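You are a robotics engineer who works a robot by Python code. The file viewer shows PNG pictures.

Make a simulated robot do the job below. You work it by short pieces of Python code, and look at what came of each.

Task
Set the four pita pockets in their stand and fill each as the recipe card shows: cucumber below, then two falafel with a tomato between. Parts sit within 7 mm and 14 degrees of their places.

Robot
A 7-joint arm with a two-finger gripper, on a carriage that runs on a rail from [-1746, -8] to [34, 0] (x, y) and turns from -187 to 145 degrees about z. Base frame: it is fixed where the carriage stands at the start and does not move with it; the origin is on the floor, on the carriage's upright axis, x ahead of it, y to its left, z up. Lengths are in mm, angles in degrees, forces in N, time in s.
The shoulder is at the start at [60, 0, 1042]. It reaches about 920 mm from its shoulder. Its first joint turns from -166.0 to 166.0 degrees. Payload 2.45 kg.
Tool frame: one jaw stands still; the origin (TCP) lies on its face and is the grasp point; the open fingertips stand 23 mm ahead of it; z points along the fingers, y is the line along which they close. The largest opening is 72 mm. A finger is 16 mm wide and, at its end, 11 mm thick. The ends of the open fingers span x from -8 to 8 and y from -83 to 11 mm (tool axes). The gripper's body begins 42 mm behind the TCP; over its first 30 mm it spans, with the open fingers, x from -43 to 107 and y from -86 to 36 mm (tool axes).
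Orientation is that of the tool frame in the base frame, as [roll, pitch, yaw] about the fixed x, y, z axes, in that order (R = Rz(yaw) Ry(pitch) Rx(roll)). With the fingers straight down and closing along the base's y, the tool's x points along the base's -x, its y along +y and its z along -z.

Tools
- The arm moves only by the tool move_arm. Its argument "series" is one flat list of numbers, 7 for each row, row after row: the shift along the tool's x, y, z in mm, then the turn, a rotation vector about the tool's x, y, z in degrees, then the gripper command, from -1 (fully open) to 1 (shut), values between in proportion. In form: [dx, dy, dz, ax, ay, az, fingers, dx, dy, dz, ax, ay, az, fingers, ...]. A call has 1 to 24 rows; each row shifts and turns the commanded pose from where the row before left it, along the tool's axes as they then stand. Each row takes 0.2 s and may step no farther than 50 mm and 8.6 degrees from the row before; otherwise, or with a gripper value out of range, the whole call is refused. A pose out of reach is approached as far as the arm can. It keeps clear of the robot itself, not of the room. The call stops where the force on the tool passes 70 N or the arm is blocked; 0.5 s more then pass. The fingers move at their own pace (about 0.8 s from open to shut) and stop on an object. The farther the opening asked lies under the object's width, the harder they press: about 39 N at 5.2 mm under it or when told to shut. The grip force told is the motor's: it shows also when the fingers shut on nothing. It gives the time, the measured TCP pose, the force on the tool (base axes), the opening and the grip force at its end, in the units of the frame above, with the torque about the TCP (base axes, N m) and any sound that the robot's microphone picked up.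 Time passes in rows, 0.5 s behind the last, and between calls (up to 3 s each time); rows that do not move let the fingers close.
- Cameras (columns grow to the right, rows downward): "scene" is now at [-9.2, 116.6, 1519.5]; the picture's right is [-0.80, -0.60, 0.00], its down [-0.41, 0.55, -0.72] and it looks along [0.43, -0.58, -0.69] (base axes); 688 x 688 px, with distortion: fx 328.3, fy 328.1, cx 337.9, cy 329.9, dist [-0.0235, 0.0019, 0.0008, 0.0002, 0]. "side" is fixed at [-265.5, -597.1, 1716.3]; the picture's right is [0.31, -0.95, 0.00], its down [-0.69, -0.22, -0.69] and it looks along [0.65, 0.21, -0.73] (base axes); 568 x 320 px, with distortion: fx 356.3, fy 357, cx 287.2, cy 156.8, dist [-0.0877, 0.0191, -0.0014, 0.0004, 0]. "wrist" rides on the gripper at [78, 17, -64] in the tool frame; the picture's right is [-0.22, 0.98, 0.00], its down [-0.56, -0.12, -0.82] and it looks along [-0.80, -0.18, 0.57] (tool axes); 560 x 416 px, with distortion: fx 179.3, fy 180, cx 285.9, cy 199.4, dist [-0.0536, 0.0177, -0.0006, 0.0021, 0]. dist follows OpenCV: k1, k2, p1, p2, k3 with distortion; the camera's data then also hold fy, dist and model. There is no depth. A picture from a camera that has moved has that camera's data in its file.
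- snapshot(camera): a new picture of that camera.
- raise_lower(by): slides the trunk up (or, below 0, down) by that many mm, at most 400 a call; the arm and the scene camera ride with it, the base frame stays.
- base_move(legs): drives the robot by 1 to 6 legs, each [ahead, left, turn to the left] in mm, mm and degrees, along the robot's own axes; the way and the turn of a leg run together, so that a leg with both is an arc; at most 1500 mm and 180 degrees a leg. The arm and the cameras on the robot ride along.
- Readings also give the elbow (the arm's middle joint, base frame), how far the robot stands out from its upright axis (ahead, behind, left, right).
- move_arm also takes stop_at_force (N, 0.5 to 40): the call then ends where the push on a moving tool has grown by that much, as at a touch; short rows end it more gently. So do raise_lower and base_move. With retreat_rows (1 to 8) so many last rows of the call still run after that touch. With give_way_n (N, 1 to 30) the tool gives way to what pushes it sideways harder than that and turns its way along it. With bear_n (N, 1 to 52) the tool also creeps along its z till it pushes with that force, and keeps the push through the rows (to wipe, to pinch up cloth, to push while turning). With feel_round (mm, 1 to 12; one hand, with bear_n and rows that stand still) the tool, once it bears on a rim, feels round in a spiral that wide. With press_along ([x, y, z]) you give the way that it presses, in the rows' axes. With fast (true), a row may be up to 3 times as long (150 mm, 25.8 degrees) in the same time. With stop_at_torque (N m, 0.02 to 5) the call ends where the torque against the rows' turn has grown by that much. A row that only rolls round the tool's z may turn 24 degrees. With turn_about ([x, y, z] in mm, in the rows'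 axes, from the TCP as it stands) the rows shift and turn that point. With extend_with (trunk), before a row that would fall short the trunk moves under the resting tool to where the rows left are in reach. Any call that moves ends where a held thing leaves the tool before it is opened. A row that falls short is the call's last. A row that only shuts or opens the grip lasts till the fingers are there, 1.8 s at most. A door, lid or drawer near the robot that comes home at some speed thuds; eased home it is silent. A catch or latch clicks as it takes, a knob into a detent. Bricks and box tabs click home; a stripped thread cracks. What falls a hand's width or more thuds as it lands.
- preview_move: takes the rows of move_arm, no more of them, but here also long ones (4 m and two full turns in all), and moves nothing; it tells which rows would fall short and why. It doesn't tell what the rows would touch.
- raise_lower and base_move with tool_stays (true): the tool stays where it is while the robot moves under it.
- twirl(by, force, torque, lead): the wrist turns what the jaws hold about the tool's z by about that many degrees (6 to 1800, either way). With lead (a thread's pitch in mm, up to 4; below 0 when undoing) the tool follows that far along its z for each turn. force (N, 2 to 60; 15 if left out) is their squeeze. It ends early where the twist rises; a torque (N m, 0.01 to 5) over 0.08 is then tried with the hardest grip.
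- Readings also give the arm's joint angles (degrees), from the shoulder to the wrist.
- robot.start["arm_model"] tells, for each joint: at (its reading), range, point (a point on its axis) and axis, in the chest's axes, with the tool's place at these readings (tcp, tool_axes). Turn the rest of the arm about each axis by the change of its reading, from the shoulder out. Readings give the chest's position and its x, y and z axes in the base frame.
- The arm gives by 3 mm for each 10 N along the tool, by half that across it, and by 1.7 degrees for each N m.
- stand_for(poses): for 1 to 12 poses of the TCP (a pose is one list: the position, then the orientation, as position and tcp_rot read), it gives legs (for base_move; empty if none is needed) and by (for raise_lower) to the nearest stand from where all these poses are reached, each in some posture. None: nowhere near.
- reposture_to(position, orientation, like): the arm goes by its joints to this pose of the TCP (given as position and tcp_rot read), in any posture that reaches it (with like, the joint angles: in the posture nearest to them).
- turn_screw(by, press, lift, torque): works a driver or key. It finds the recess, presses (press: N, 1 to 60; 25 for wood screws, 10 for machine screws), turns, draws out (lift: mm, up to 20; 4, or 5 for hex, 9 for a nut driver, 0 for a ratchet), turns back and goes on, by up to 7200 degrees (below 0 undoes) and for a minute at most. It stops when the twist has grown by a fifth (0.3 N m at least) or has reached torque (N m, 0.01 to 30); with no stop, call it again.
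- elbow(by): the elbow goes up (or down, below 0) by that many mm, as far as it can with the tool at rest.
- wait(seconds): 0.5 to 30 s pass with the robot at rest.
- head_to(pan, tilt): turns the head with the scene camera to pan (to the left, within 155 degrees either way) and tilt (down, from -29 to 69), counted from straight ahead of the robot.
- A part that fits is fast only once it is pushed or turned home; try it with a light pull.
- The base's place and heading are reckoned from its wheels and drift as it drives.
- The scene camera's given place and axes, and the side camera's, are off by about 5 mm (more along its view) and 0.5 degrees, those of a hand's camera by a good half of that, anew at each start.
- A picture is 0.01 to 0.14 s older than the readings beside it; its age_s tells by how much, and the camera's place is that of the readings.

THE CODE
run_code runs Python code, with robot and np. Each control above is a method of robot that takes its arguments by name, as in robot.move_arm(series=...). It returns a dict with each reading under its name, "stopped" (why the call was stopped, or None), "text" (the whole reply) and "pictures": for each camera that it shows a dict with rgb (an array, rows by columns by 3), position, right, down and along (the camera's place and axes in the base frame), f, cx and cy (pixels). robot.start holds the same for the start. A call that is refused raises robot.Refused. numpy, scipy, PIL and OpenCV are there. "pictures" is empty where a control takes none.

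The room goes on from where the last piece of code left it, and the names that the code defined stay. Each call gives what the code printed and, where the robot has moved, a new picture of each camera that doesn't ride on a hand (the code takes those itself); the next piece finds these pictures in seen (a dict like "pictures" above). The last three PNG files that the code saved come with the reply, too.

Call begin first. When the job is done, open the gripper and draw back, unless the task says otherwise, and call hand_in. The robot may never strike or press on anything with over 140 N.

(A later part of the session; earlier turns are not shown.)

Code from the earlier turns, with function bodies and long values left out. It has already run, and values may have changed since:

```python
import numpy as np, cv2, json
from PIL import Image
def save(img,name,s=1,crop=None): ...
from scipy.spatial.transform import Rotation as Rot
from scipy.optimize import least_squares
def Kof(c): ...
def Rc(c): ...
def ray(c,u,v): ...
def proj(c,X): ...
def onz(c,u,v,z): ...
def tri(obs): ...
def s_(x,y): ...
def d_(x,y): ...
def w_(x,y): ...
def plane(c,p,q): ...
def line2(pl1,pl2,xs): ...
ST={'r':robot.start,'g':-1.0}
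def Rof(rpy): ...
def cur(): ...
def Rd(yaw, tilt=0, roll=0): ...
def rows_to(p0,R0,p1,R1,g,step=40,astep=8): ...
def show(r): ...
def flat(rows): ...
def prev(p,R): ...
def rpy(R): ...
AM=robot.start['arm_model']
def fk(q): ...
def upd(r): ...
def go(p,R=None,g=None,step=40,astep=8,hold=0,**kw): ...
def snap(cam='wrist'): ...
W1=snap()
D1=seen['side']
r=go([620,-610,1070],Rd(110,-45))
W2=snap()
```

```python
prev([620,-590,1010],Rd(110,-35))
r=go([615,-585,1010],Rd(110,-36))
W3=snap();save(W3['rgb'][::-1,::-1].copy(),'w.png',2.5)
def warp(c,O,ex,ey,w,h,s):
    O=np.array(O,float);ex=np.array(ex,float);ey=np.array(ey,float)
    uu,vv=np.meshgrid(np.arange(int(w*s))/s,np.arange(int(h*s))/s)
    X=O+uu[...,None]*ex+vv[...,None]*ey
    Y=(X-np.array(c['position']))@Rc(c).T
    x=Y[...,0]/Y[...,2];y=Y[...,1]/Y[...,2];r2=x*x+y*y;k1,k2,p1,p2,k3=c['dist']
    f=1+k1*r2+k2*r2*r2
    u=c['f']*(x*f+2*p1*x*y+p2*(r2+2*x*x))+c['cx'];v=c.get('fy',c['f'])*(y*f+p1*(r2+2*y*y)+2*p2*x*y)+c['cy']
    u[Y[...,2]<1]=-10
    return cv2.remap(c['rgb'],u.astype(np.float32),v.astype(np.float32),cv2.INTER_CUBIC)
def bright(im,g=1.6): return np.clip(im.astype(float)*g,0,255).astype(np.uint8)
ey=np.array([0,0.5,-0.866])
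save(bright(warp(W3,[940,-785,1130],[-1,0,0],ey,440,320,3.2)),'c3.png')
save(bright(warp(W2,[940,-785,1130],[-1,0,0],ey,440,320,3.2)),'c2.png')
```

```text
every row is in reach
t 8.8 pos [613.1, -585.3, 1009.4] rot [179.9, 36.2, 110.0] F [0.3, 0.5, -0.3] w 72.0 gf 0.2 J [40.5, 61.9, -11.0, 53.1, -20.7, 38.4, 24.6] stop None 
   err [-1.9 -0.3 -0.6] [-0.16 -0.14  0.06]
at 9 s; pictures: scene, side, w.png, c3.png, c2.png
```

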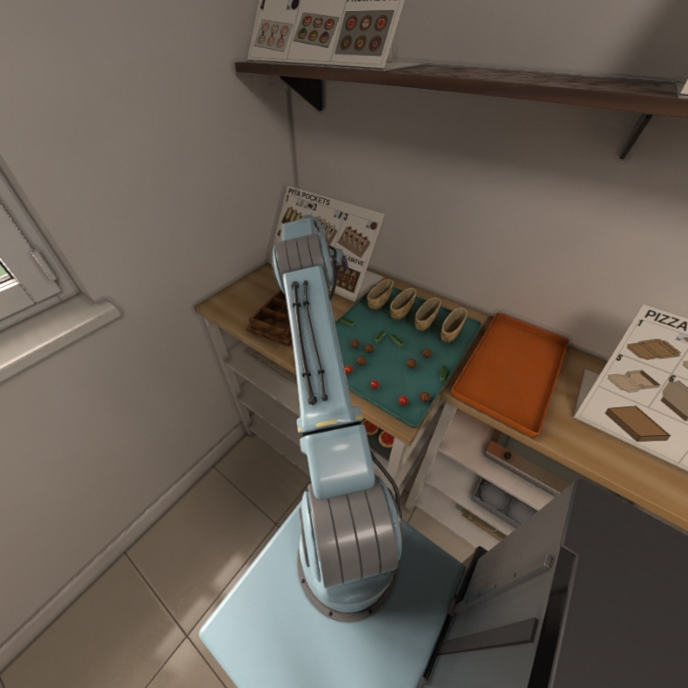

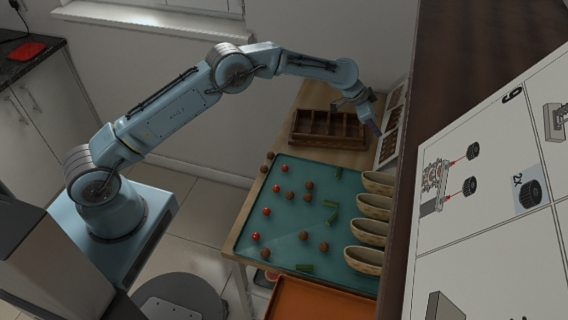

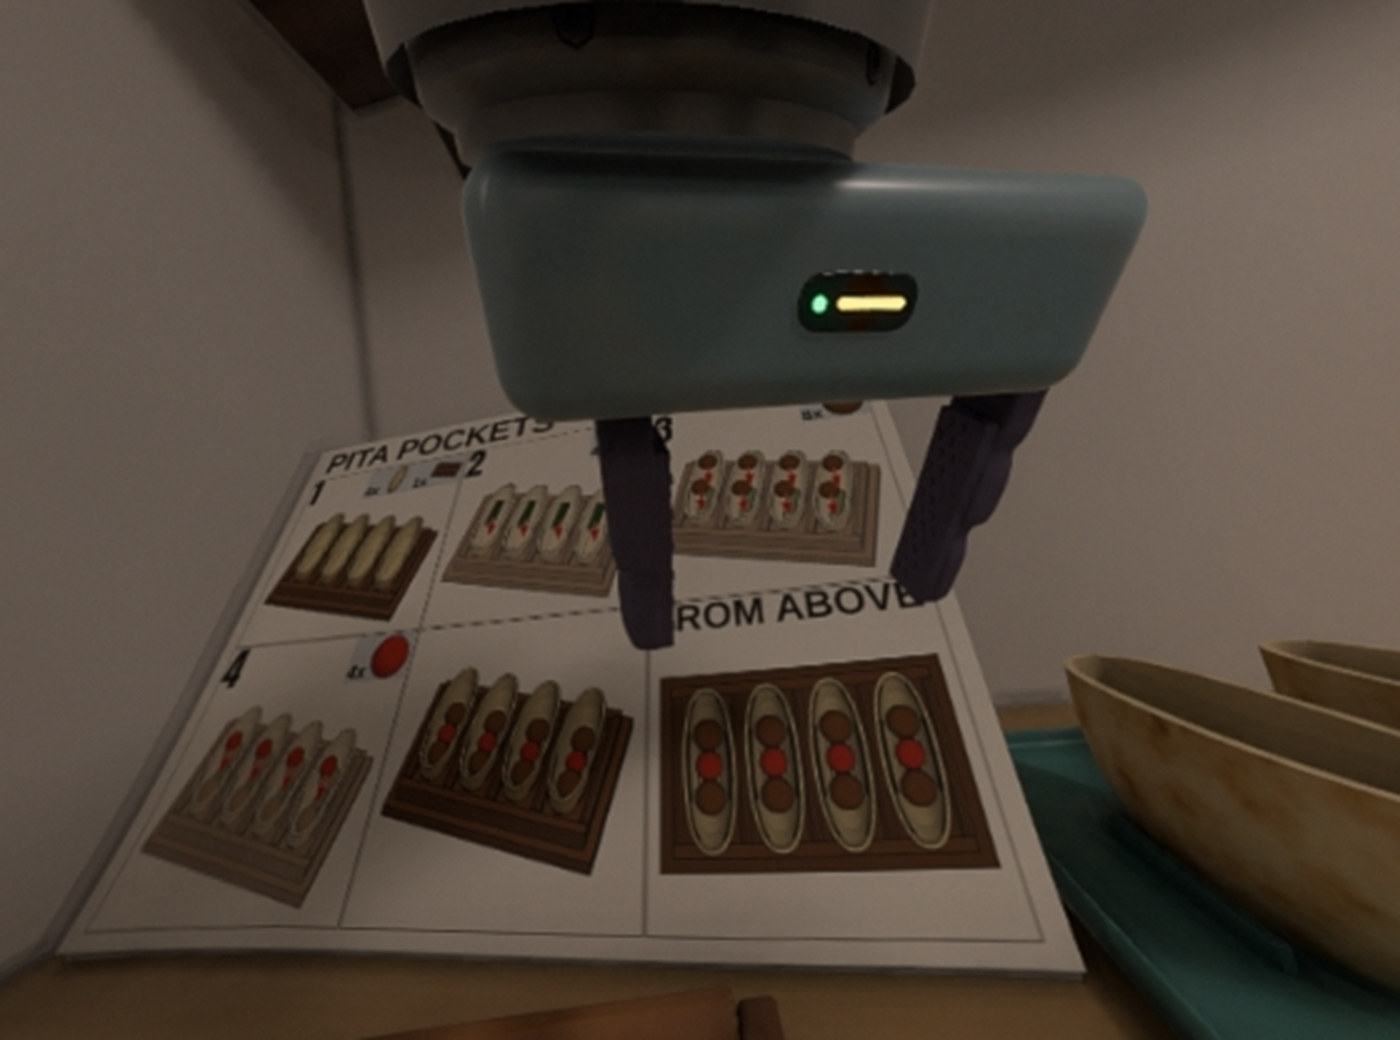

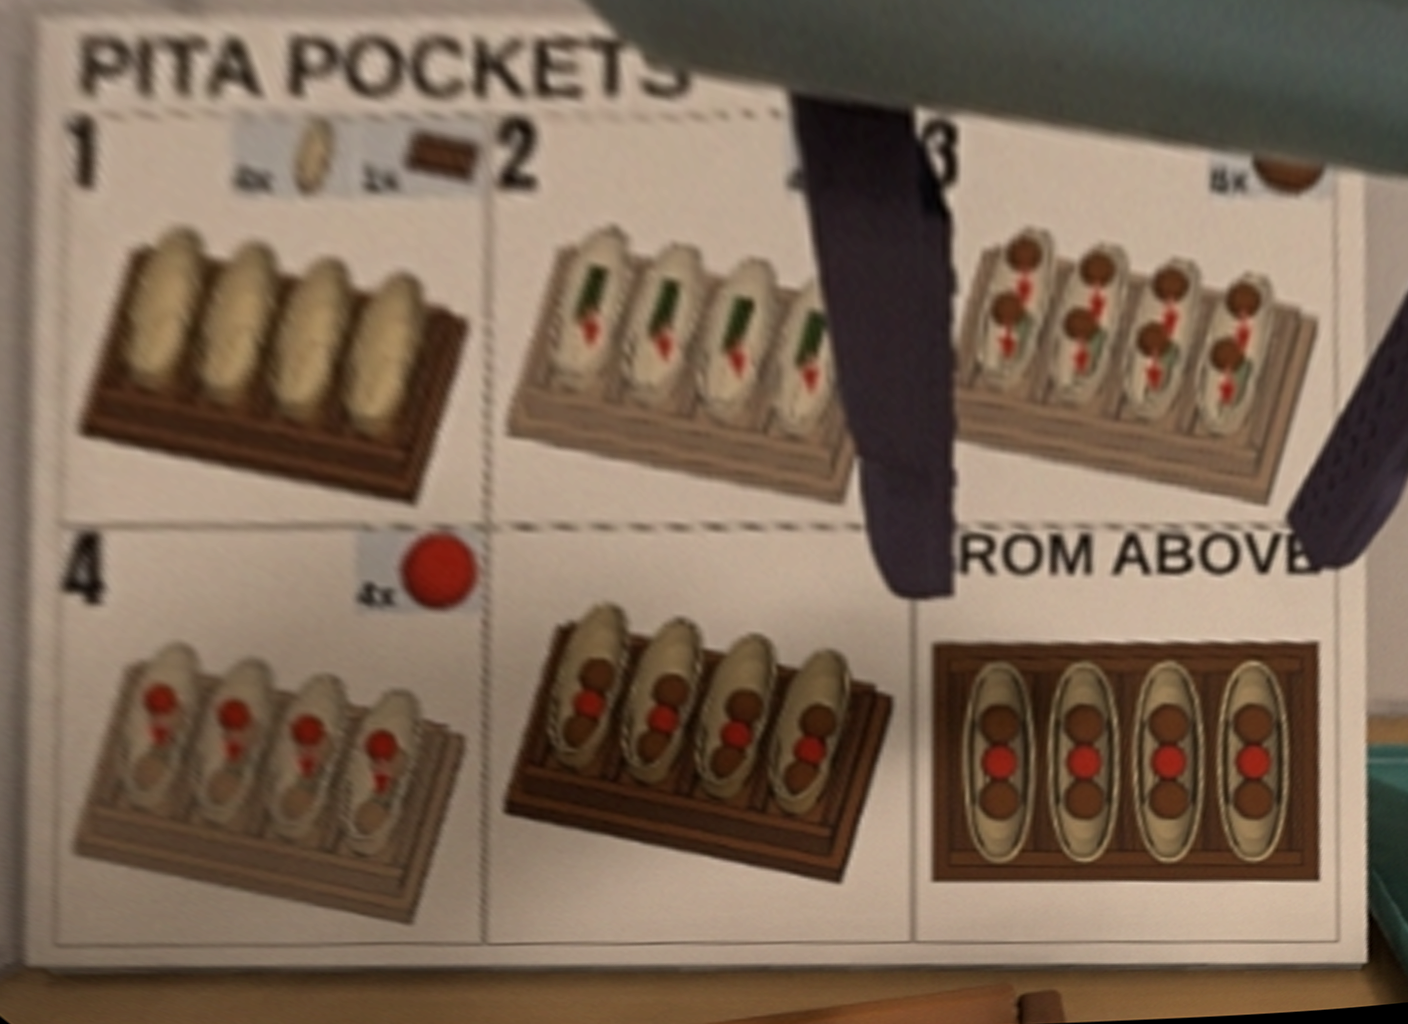

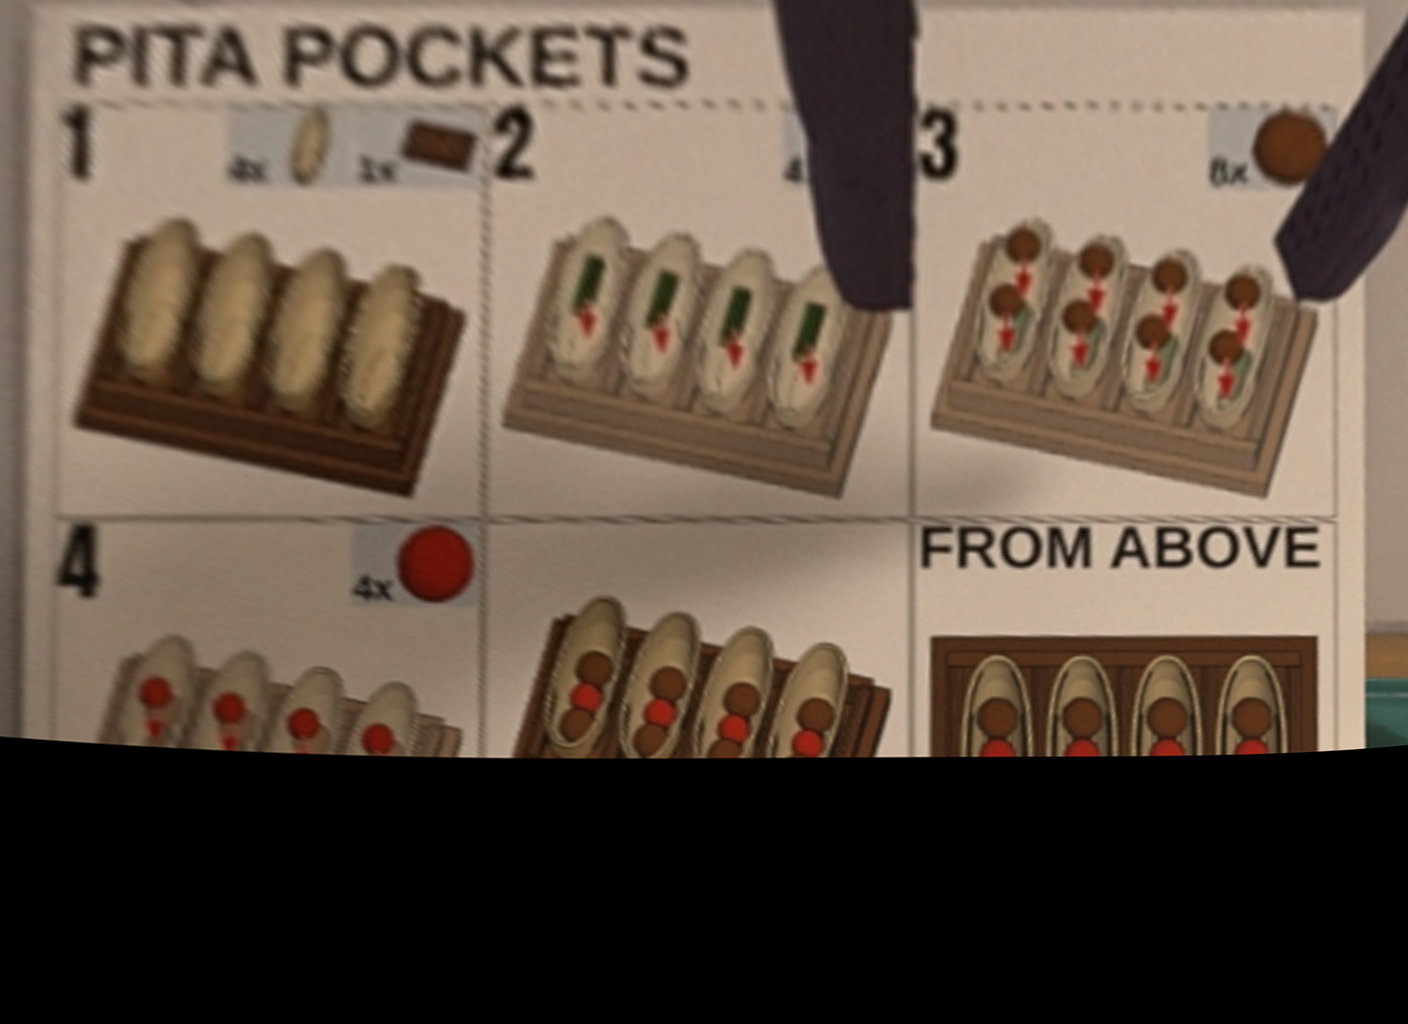

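```python
V={}
def view(name,p,R,**kw):
    go(p,R,**kw);r=robot.wait(seconds=0.5);ST['r']=r
    c=snap();c['tcp']=cur();V[name]=c;return c
go([590,-480,1060],Rd(130,-25))
c=view('a',[600,-440,1010],Rd(135,-8));save(bright(c['rgb'][::-1,::-1]),'a.png',2.2)
c=view('b',[590,-430,1000],Rd(190,-8));save(bright(c['rgb'][::-1,::-1]),'b.png',2.2)
c=view('c',[600,-400,1000],Rd(100,0));save(bright(c['rgb'][::-1,::-1]),'c.png',2.2)
```

```text
t 9.9 pos [589.2, -481.2, 1061.0] rot [-180.0, 24.8, 130.0] F [0.0, -0.5, -1.3] w 72.0 gf 0.1 J [45.9, 45.6, 4.8, 74.1, -21.6, 42.0, 3.4] stop None 
   err [-0.8 -1.2  1. ] [ 0.15  0.13 -0.  ]
t 10.9 pos [601.0, -438.4, 1007.9] rot [-180.0, 7.9, 134.9] F [0.4, 1.0, -0.3] w 72.0 gf 0.0 J [44.0, 52.9, 6.9, 66.0, -24.7, 62.8, -7.8] stop None 
   err [ 1.   1.6 -2.1] [ 0.07  0.07 -0.1 ]
t 13.2 pos [589.9, -429.5, 1001.4] rot [-180.0, 8.0, -169.7] F [0.2, 0.6, 0.6] w 72.0 gf 0.0 J [54.5, 54.5, 24.2, 68.5, -33.9, 64.8, -59.9] stop None 
   err [-0.1  0.5  1.4] [-0.  -0.   0.3]
t 16.5 pos [601.1, -401.9, 1001.8] rot [179.6, 0.2, 99.9] F [0.6, 0.6, 0.1] w 72.0 gf 0.1 J [37.6, 53.1, -1.4, 66.7, -17.9, 70.3, 21.4] stop None 
   err [ 1.1 -1.9  1.8] [-0.13 -0.43 -0.1 ]
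at 17 s; pictures: scene, side, a.png, b.png, c.png
```

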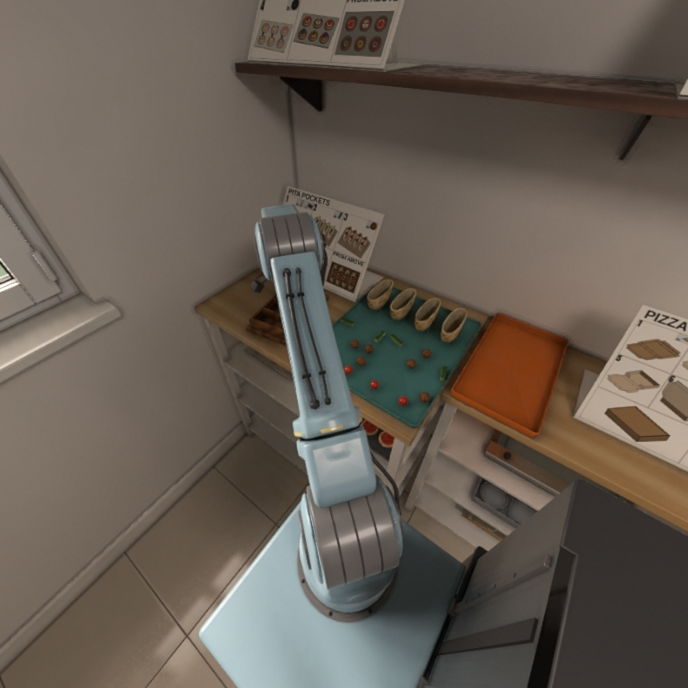

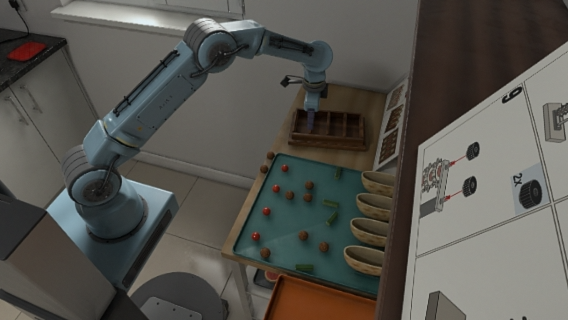

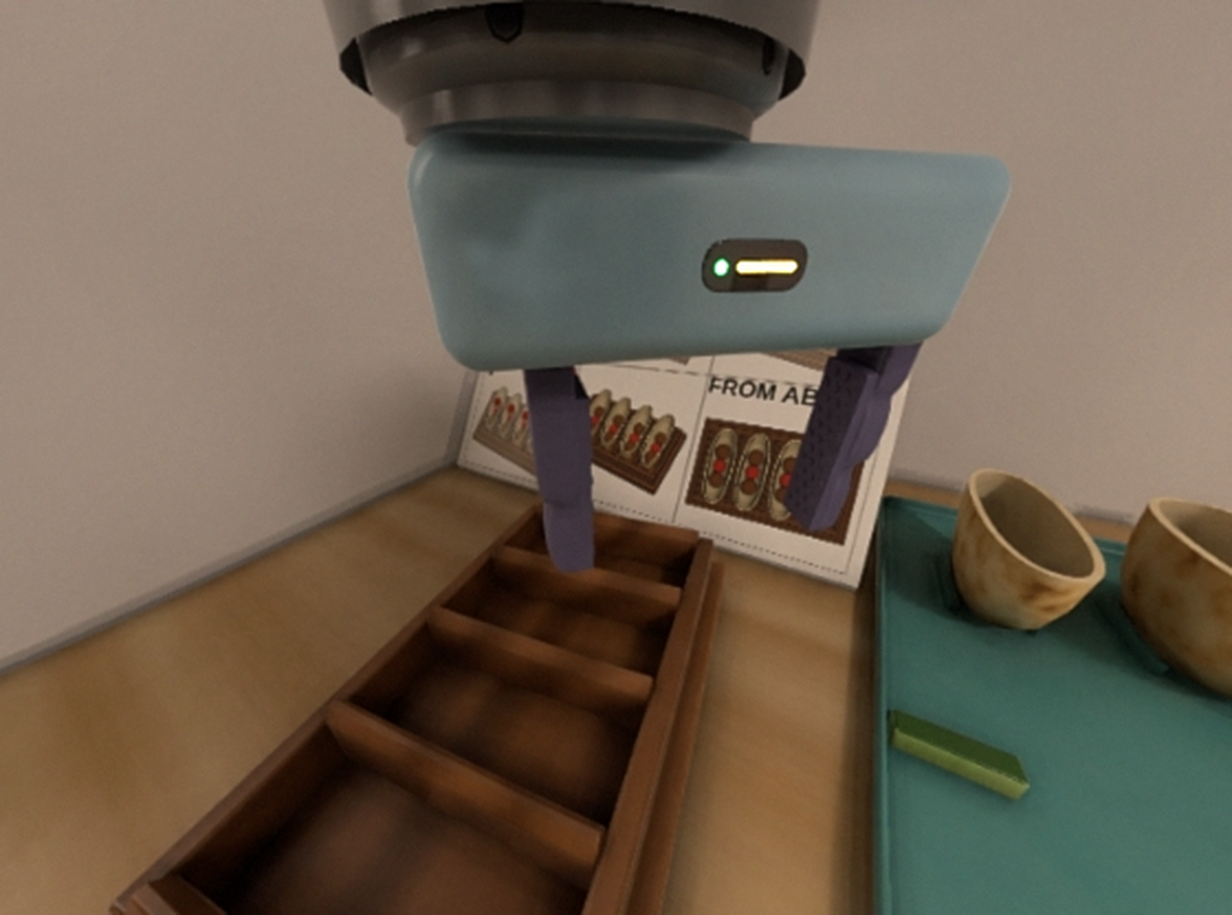

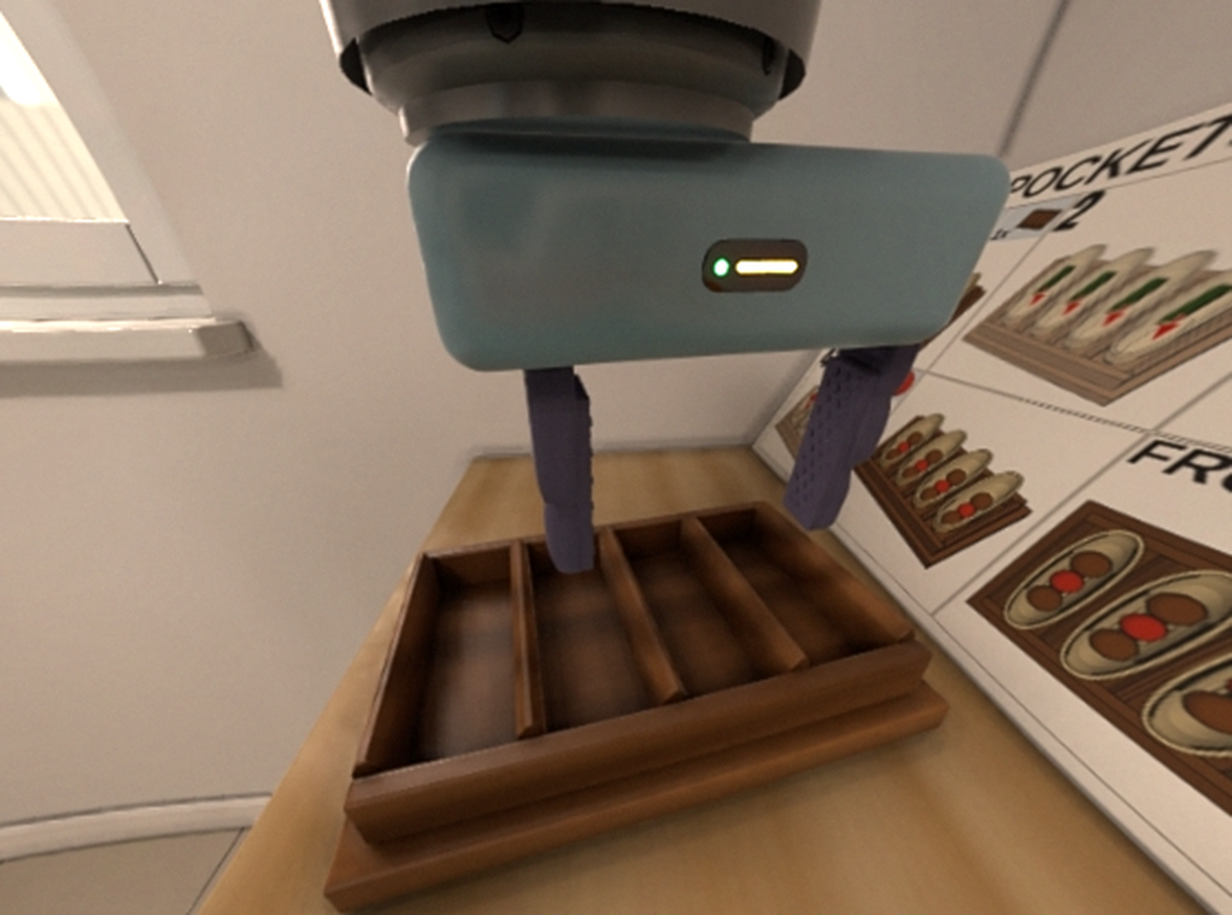

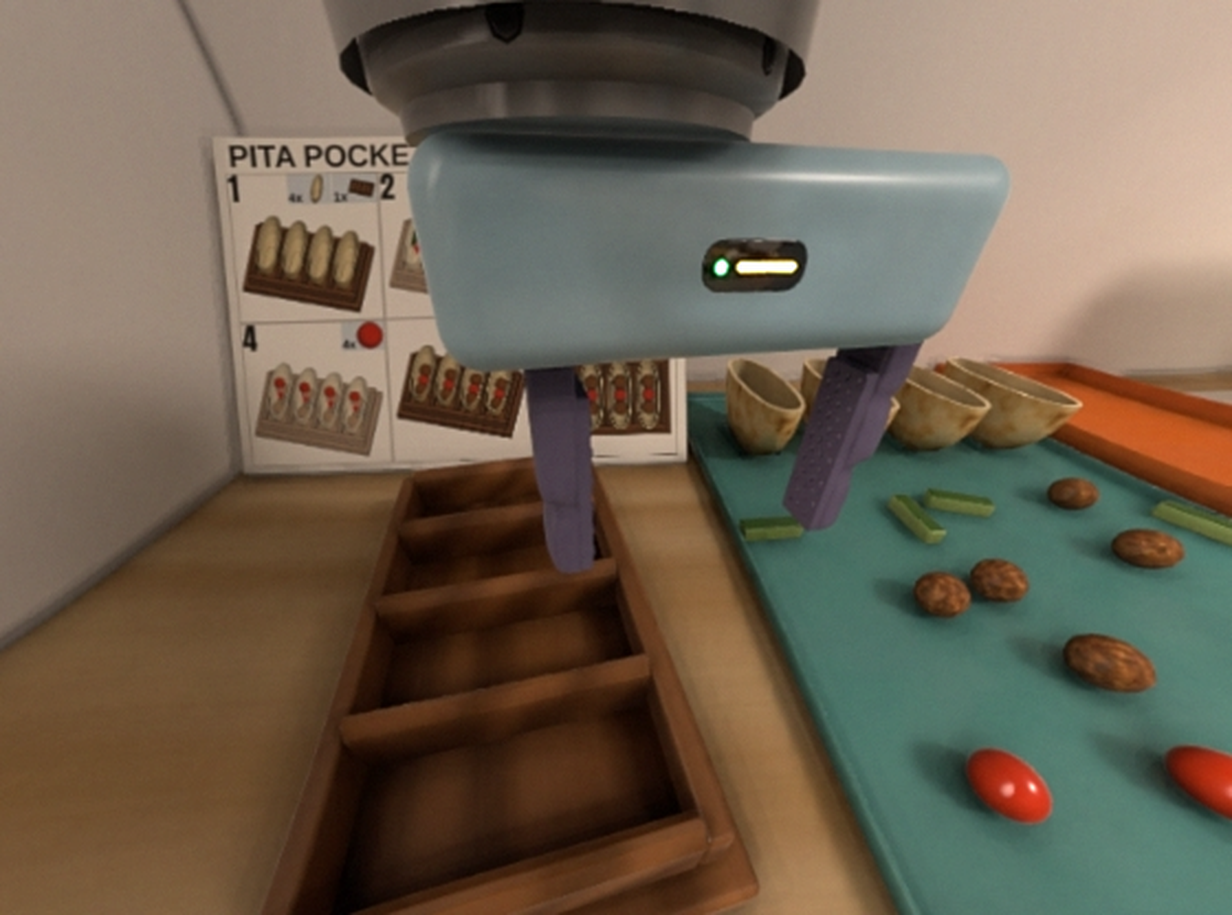

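```python
c=view('d',[400,-430,1010],Rd(100,0))
c=view('e',[330,-400,990],Rd(40,0))
c=view('f',[300,-420,1020],Rd(110,10))
c=view('g',[330,-370,960],Rd(180,0))
c=view('h',[330,-400,1000],Rd(235,0))
c=view('i',[230,-400,1000],Rd(180,0))
def grid(ims,name,cols=2,s=1.0):
    h,w=ims[0].shape[:2];rows=(len(ims)+cols-1)//cols
    G=np.zeros((h*rows,w*cols,3),np.uint8)
    for i,im in enumerate(ims):G[i//cols*h:i//cols*h+h,i%cols*w:i%cols*w+w]=im
    save(G,name,s)
grid([V[k]['rgb'] for k in 'defghi'],'g.png',2,1.2)
```

```text
t 18.6 pos [400.3, -430.2, 1006.9] rot [179.8, -0.3, 100.1] F [0.0, 0.2, 0.1] w 72.0 gf 0.1 J [54.6, 37.5, 0.3, 98.7, -13.4, 51.3, 11.9] stop None 
   err [ 0.3 -0.2 -3.1] [ 0.33 -0.14  0.1 ]
t 21.2 pos [329.4, -398.6, 992.7] rot [179.9, 0.1, 39.7] F [-0.6, 0.0, 0.1] w 72.0 gf 0.1 J [47.8, 33.1, -15.2, 113.2, 3.6, 41.0, 57.4] stop None 
   err [-0.6  1.4  2.7] [-0.14  0.01 -0.3 ]
t 23.9 pos [299.8, -421.5, 1020.0] rot [-179.7, -9.9, 110.3] F [-0.5, -0.3, 0.4] w 72.0 gf 0.1 J [67.2, 33.5, 4.5, 104.6, -18.3, 60.7, -8.4] stop None 
   err [-0.2 -1.5  0. ] [-0.2   0.24  0.35]
t 26.6 pos [328.3, -367.5, 959.6] rot [179.7, 0.0, -180.0] F [-0.6, 0.2, -1.3] w 72.0 gf 0.1 J [71.2, 35.2, 18.3, 119.0, -30.1, 33.7, -45.7] stop None 
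   err [-1.7  2.5 -0.4] [0.3 0.  0. ]
t 28.8 pos [330.3, -401.3, 1000.9] rot [-180.0, -0.1, -124.6] F [0.5, 0.2, 0.8] w 72.0 gf 0.1 J [84.3, 36.1, 34.3, 112.4, -43.3, 47.5, -98.8] stop None 
   err [ 0.3 -1.3  0.9] [-0.08  0.06  0.4 ]
t 31.2 pos [229.3, -401.2, 998.8] rot [-179.9, 0.2, 179.9] F [-0.1, -0.9, 0.9] w 72.0 gf 0.0 J [88.7, 29.5, 22.7, 121.1, -30.2, 38.0, -60.9] stop None 
   err [-0.7 -1.2 -1.2] [-0.1 -0.2 -0.1]
at 32 s; pictures: scene, side, g.png
```

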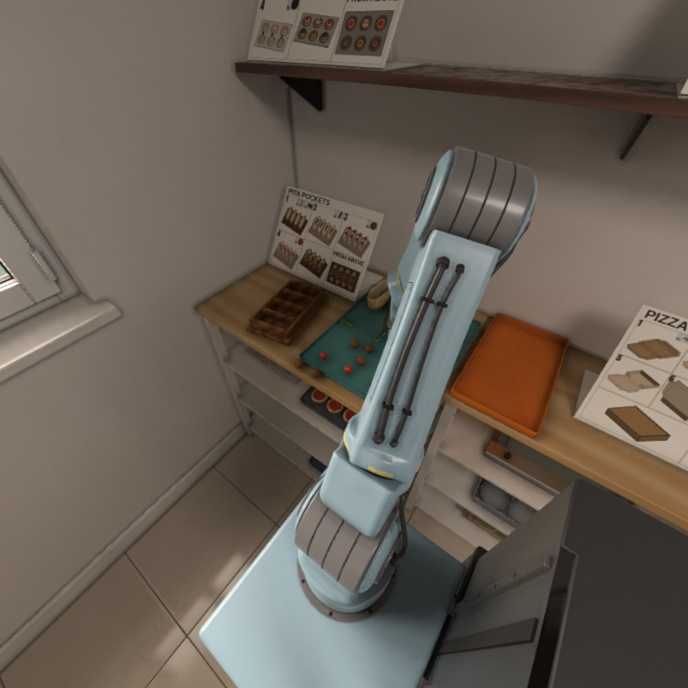

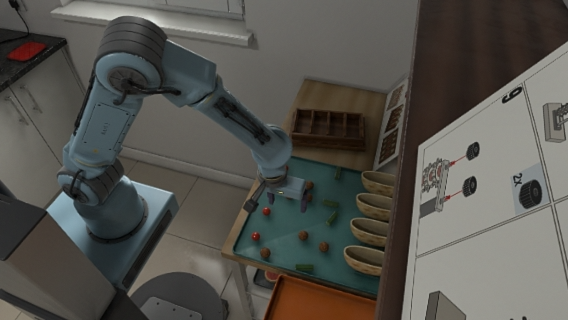

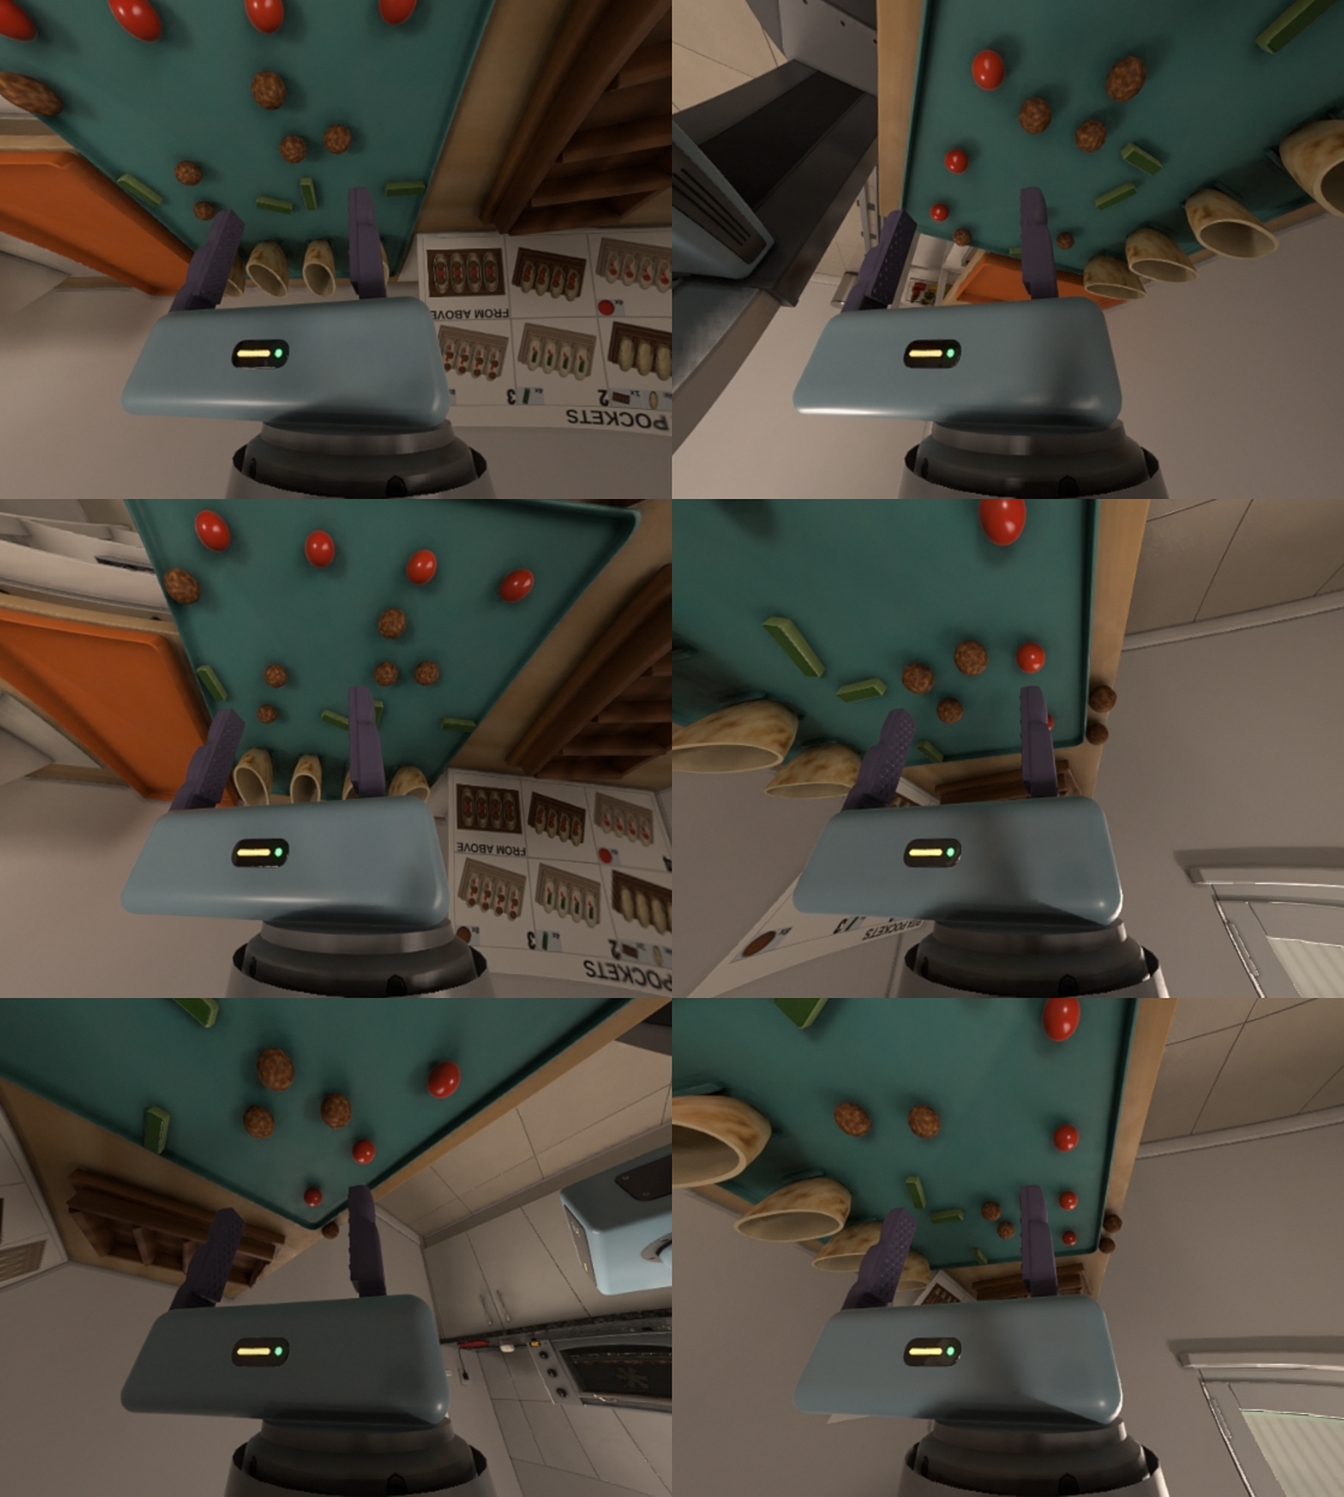

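```python
for k,c in V.items():
    p,R=c['tcp'];print(k,R.T@(c['position']-p),R.T@Rc(c)[2]*100,R.T@Rc(c)[0]*100)
def rays(c,uv):
    p=cv2.undistortPointsIter(np.array(uv,float).reshape(-1,1,2),Kof(c),np.array(c['dist'],float),None,None,(3,100,1e-9))[:,0]
    d=np.c_[p,np.ones(len(p))]@Rc(c);return d/np.linalg.norm(d,axis=1)[:,None]
from scipy.ndimage import map_coordinates, gaussian_filter
def fitball(c,X,rad,ret=False):
    im=c['rgb'].astype(float);f=gaussian_filter(im[...,0]-im[...,1]*1.0,0.5)
    o=np.array(c['position']);d=np.array(X)-o;L=np.linalg.norm(d);d/=L;a=rad/L
    for it in range(4):
        e1=np.cross(d,[0.3,0.5,0.1]);e1/=np.linalg.norm(e1);e2=np.cross(d,e1)
        pts=[]
        for th in np.linspace(0,2*np.pi,48,endpoint=False):
            aa=np.linspace(0.3,1.6,53)*a;e=np.cos(th)*e1+np.sin(th)*e2
            D=np.cos(aa)[:,None]*d+np.sin(aa)[:,None]*e
            if (D@Rc(c)[2]).min()<0.3: return None
            uv=proj(c,o+D*100)
            if uv[:,0].min()<0 or uv[:,1].min()<0 or uv[:,0].max()>im.shape[1]-1 or uv[:,1].max()>im.shape[0]-1: continue
            v=map_coordinates(f,[uv[:,1],uv[:,0]],order=1);gv=-np.gradient(gaussian_filter(v,1.5));j=np.argmax(gv[3:-3])+3
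            if v[j:].min()<-3 and v[:j].max()>10: pts.append(D[j])
        if len(pts)<28:return None
        pts=np.array(pts)
        def res(x):
            dd=d+x[0]*e1+x[1]*e2;dd=dd/np.linalg.norm(dd);return (np.arccos(pts@dd)-x[2])*180
        s=least_squares(res,[0,0,a],loss='soft_l1',f_scale=0.3)
        d=d+s.x[0]*e1+s.x[1]*e2;d/=np.linalg.norm(d);a=s.x[2]
    return proj(c,o+d*100)[0],a,np.sqrt(np.mean(s.fun**2)),len(pts)
B=dict(t1=[434,-361,877],t2=[349,-361,877],t3=[264.6,-362,877],t4=[183.6,-362,877],f3=[390,-451,878],f4=[344.5,-459,878],f5=[337,-406.6,878],f6=[225.5,-483,878],f7=[209,-544,878])
B['f8']=list(onz(D1,265.5,253.5,878));print(B['f8'])
V['w1']=W1
OBS=[]
for k in ['c','d','e','f','g','h','i','w1']:
    for b,X in B.items():
        o=fitball(V[k],X,12 if b[0]=='t' else 13.5)
        if o is not None:
            print(k,b,o[0],proj(V[k],X)[0]-o[0],round(np.sin(o[1])*np.linalg.norm(np.array(X)-V[k]['position']),1),round(o[2],2),o[3])
            if o[2]<0.6:OBS.append((k,b,o[0],o[1]))
```

```text
a [ 75.66  16.47 -65.82] [-80.   -17.81  57.29] [-21.74  97.61  -0.01]
b [ 76.71  16.81 -63.78] [-80.08 -17.66  57.23] [-21.64  97.63  -0.15]
c [ 78.02  18.38 -64.38] [-79.97 -17.81  57.33] [-21.73  97.61   0.  ]
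d [ 77.7   17.96 -63.66] [-79.96 -18.    57.3 ] [-21.89  97.57   0.09]
e [ 76.5   18.13 -65.6 ] [-80.01 -17.71  57.31] [-21.54  97.65   0.1 ]
f [ 77.43  18.94 -64.61] [-80.   -17.69  57.34] [-21.63  97.63  -0.04]
g [ 75.46  16.2  -65.99] [-79.93 -17.86  57.37] [-21.8   97.59   0.  ]
h [ 76.39  16.72 -63.73] [-79.85 -17.85  57.5 ] [-21.83  97.59  -0.01]
i [ 76.79  16.77 -65.59] [-79.99 -17.81  57.31] [-21.8   97.6   -0.09]
[np.float64(142.5596884235033), np.float64(-405.52339132070495), np.float64(878.0)]
c f6 [ 38.45 166.07] [-8.83 -2.56] 12.8 0.09 48
c f7 [ 71.85 190.98] [-5.35 -1.04] 12.8 0.11 48
d f3 [280.81 115.77] [-3.58 -7.98] 12.7 0.19 48
d f6 [156.82 144.21] [-3.48 -4.42] 12.7 0.13 48
d f7 [170.   175.31] [-2.07 -2.33] 12.6 0.16 41
e f3 [377.19  66.27] [ -2.32 -12.72] 12.8 0.19 48
e f4 [348.36 113.28] [-3.96 -7.34] 12.7 0.17 48
e f7 [327.11 200.34] [ 0.69 -2.99] 12.5 0.19 48
e f8 [241.18 197.62] [-2.38 -1.77] 12.7 0.16 32
f t1 [429.34  72.19] [  5.74 -10.53] 11.1 0.05 48
f f3 [354.79 145.1 ] [ 0.48 -5.12] 12.6 0.15 48
f f4 [320.9  145.56] [-1.6  -5.27] 12.7 0.18 48
f f5 [326.28 103.8 ] [-1.1  -8.21] 12.8 0.14 48
f f6 [229.37 147.13] [-0.71 -3.02] 12.6 0.11 48
f f7 [222.36 178.92] [-0.78 -1.31] 12.5 0.21 48
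f f8 [151.88  72.98] [-8.1  -6.56] 13.1 0.15 48
g t2 [298.44 132.08] [-0.41 -5.8 ] 11.0 0.08 48
g f3 [231.36 176.28] [-2.25 -3.25] 12.7 0.19 48
g f4 [204.95 149.31] [-4.12 -5.6 ] 12.9 0.17 48
g f5 [248.92 132.45] [-2.49 -6.68] 12.8 0.17 48
h t1 [260.35 165.76] [-2.28 -0.21] 10.8 0.18 48
h t2 [302.41 127.93] [-1.3  -1.99] 11.0 0.15 48
h t3 [369.13  68.47] [ 0.41 -5.93] 11.1 0.1 48
h f3 [215.47 103.32] [-3.82 -3.16] 12.9 0.12 48
h f4 [229.35  60.09] [-3.53 -6.5 ] 12.9 0.2 48
h f5 [279.74  94.28] [-1.81 -4.23] 12.9 0.17 48
i t1 [330.82 200.  ] [ 1.04 -0.38] 10.4 0.17 48
i t2 [329.86 168.74] [ 1.24 -1.73] 10.9 0.15 48
i t3 [327.75 116.71] [ 0.87 -3.95] 11.0 0.11 48
i t4 [323.58  15.46] [ 1.59 -4.76] 11.2 0.0 30
i f3 [277.99 193.33] [ 0.29 -1.07] 12.6 0.2 48
i f4 [265.86 177.31] [-0.12 -1.96] 12.7 0.17 48
i f5 [301.   168.83] [-2.16 -2.33] 18.9 1.57 31
i f6 [209.92 103.06] [-0.73 -0.02] 13.1 0.12 48
i f7 [150.62 101.19] [-1.45  0.4 ] 13.1 0.11 48
w1 t1 [339.83 124.4 ] [ 0.77 -2.07] 11.0 0.17 48
w1 t2 [340.79  67.16] [ 1.12 -4.79] 11.2 0.09 48
w1 f3 [280.71 111.72] [-0.17 -3.37] 12.8 0.15 48
w1 f4 [267.22  82.68] [-0.57 -5.36] 13.0 0.11 48
w1 f5 [304.54  66.35] [ 0.38 -5.66] 13.0 0.12 48
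at 32 s; pictures: none, as the robot has not moved
```

```python
RcT=np.mean([Rc(c)@c['tcp'][1] for k,c in V.items() if 'tcp' in c],0);u,s,vt=np.linalg.svd(RcT);RcT=u@vt
pcT=np.mean([c['tcp'][1].T@(c['position']-c['tcp'][0]) for k,c in V.items() if 'tcp' in c],0);print(pcT,RcT)
def cor(c,h,dp=np.zeros(3),dr=np.zeros(3),usetcp=False):
    if usetcp and 'tcp' in c:
        Rt=c['tcp'][1];pos=c['tcp'][0]+Rt@pcT;R=RcT@Rt.T
    else:
        R=Rc(c);pos=np.array(c['position']);Rt=R.T@RcT
    n=dict(c);n['position']=pos+Rt@h[:3]+dp
    M=(Rot.from_rotvec(np.radians(dr)).as_matrix()@Rt@Rot.from_rotvec(np.radians(h[3:6])).as_matrix()@Rt.T@R.T).T
    n['right'],n['down'],n['along']=M;return n
bn=list(B);vn=sorted(set(o[0] for o in OBS))
def BA(usetcp,sp,sr):
    def res(x):
        h=x[:6];X=x[6:6+3*len(bn)].reshape(-1,3);E=x[6+3*len(bn):].reshape(-1,6)
        C={k:cor(V[k],h,E[i,:3],E[i,3:],usetcp) for i,k in enumerate(vn)}
        r=[(proj(C[k],X[bn.index(b)])[0]-uv)/0.2 for k,b,uv,a in OBS]
        return np.r_[np.ravel(r),h[:3]/3,h[3:]/0.35,(E[:,:3]/sp).ravel(),(E[:,3:]/sr).ravel(),(X[[0,1,2,3],2]-X[:4,2].mean())/0.3,(X[4:,2]-X[4:,2].mean())/0.3]
    x0=np.r_[np.zeros(6),np.ravel([B[b] for b in bn]),np.zeros(6*len(vn))]
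    s=least_squares(res,x0,loss='soft_l1',f_scale=2);x=s.x
    cov=np.linalg.inv(s.jac.T@s.jac)
    print('cost',s.cost,'h',x[:6],'+-',np.sqrt(np.diag(cov))[:6],'px',np.sqrt(np.mean(s.fun[:2*len(OBS)]**2))*.2)
    print(dict(zip(bn,x[6:6+3*len(bn)].reshape(-1,3).round(1).tolist())));print(x[6+3*len(bn):].reshape(-1,6))
    return x
xa=BA(False,0.7,0.1);xb=BA(True,0.7,0.1)
```

```text
[ 76.74  17.38 -64.8 ] [[-0.22  0.98 -0.  ]
 [-0.56 -0.12 -0.82]
 [-0.8  -0.18  0.57]]
cost 11.92147501638864 h [ 9.01 -1.68  0.15  0.1  -0.27 -0.08] +- [0.71 0.61 2.65 0.11 0.11 0.19] px 0.05932349380890783
{'t1': [433.2, -363.5, 873.6], 't2': [348.4, -363.6, 873.6], 't3': [263.5, -364.0, 873.6], 't4': [178.7, -364.3, 873.6], 'f3': [389.9, -454.5, 875.2], 'f4': [345.0, -462.6, 875.1], 'f5': [336.9, -409.7, 875.2], 'f6': [219.3, -485.0, 875.1], 'f7': [202.5, -545.8, 875.1], 'f8': [140.4, -405.4, 875.3]}
[[-0.05 -0.07  0.18 -0.01  0.03  0.01]
 [-0.07  0.03 -0.14  0.01 -0.01  0.01]
 [ 0.13  0.18 -0.56 -0.   -0.02  0.05]
 [-0.29 -0.14  0.97 -0.05  0.03 -0.08]
 [-0.36 -0.02 -0.57  0.    0.05  0.02]
 [-0.28 -0.47  0.87 -0.   -0.02  0.02]
 [ 0.5   0.44 -0.46  0.02 -0.    0.02]
 [ 0.44  0.05 -0.1   0.01 -0.04 -0.05]]
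cost 11.088240572578812 h [10.22 -1.78  1.24 -0.03 -0.32  0.02] +- [0.72 0.62 2.73 0.11 0.11 0.19] px 0.05442255062775472
{'t1': [433.1, -363.2, 871.5], 't2': [347.7, -363.1, 871.5], 't3': [262.3, -363.4, 871.5], 't4': [177.3, -363.7, 871.5], 'f3': [389.5, -454.7, 872.7], 'f4': [344.4, -462.9, 872.6], 'f5': [336.2, -409.5, 872.7], 'f6': [217.9, -484.9, 872.6], 'f7': [200.9, -546.0, 872.7], 'f8': [138.8, -404.7, 872.7]}
[[ 0.04  0.    0.    0.   -0.    0.01]
 [-0.16  0.67 -0.45  0.07 -0.01 -0.03]
 [-0.46 -0.37 -0.3  -0.02  0.03  0.08]
 [ 0.18  0.45  0.64 -0.01 -0.01 -0.02]
 [ 0.5  -0.66  0.09 -0.03 -0.02  0.  ]
 [-0.19 -0.31 -0.01 -0.02  0.    0.02]
 [-0.11  0.3  -0.07  0.02 -0.01 -0.01]
 [ 0.21 -0.08  0.13 -0.   -0.03 -0.04]]
at 32 s; pictures: none, as the robot has not moved
```

```python
def toolcam(h):
    c=dict(V['f']);c['position']=pcT+h[:3];c['right'],c['down'],c['along']=(Rot.from_rotvec(np.radians(h[3:6])).as_matrix()@RcT.T).T;return c
def overlay(img,c,lines,name=None,s=4,crop=None,g=1.5):
    x0,y0,x1,y1=crop or (0,0,img.shape[1],img.shape[0])
    im=np.array(Image.fromarray(bright(img,g)).crop((x0,y0,x1,y1)).resize((int((x1-x0)*s),int((y1-y0)*s)),Image.BICUBIC))
    for L in lines:
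        cc=L[2] if len(L)>2 else c
        Pn=np.array(L[0],float)
        if len(Pn)>1: Pn=np.vstack([np.linspace(a,b,6) for a,b in zip(Pn[:-1],Pn[1:])])
        if ((Pn-cc['position'])@Rc(cc)[2]).min()<5: continue
        uv=(proj(cc,Pn)-[x0,y0]+0.5)*s-0.5
        if np.abs(uv).max()>2e4: continue
        if len(uv)==1: cv2.drawMarker(im,tuple(int(round(t)) for t in uv[0]),L[1],cv2.MARKER_CROSS,10,1)
        else: cv2.polylines(im,[np.round(uv*16).astype(np.int32)],False,L[1],1,cv2.LINE_AA,4)
    if name: Image.fromarray(im).save(name)
    return im
def fing(y0,y1): return [[[8,y0,23],[8,y1,23],[-8,y1,23],[-8,y0,23],[8,y0,23]],[[8,y0,23],[8,y0,-20]],[[8,y1,23],[8,y1,0]],[[-8,y0,23],[-8,y0,-20]]]
Ls=[]
for h,col in ((np.zeros(6),(255,0,0)),(np.r_[9.5,-1.7,0,0,-.3,0],(0,255,0)),(np.r_[9.5,-1.7,-5,0,-.3,0],(255,255,0))):
    for l in fing(0,11)+fing(-72,-83): Ls.append((l,col,toolcam(h)))
overlay(V['h']['rgb'],None,Ls,'o.png',7,(135,140,335,270),2.5);
save(bright(V['e']['rgb'],2),'p.png',7,(135,140,335,270))
```

```text
at 32 s; pictures: o.png, p.png
```

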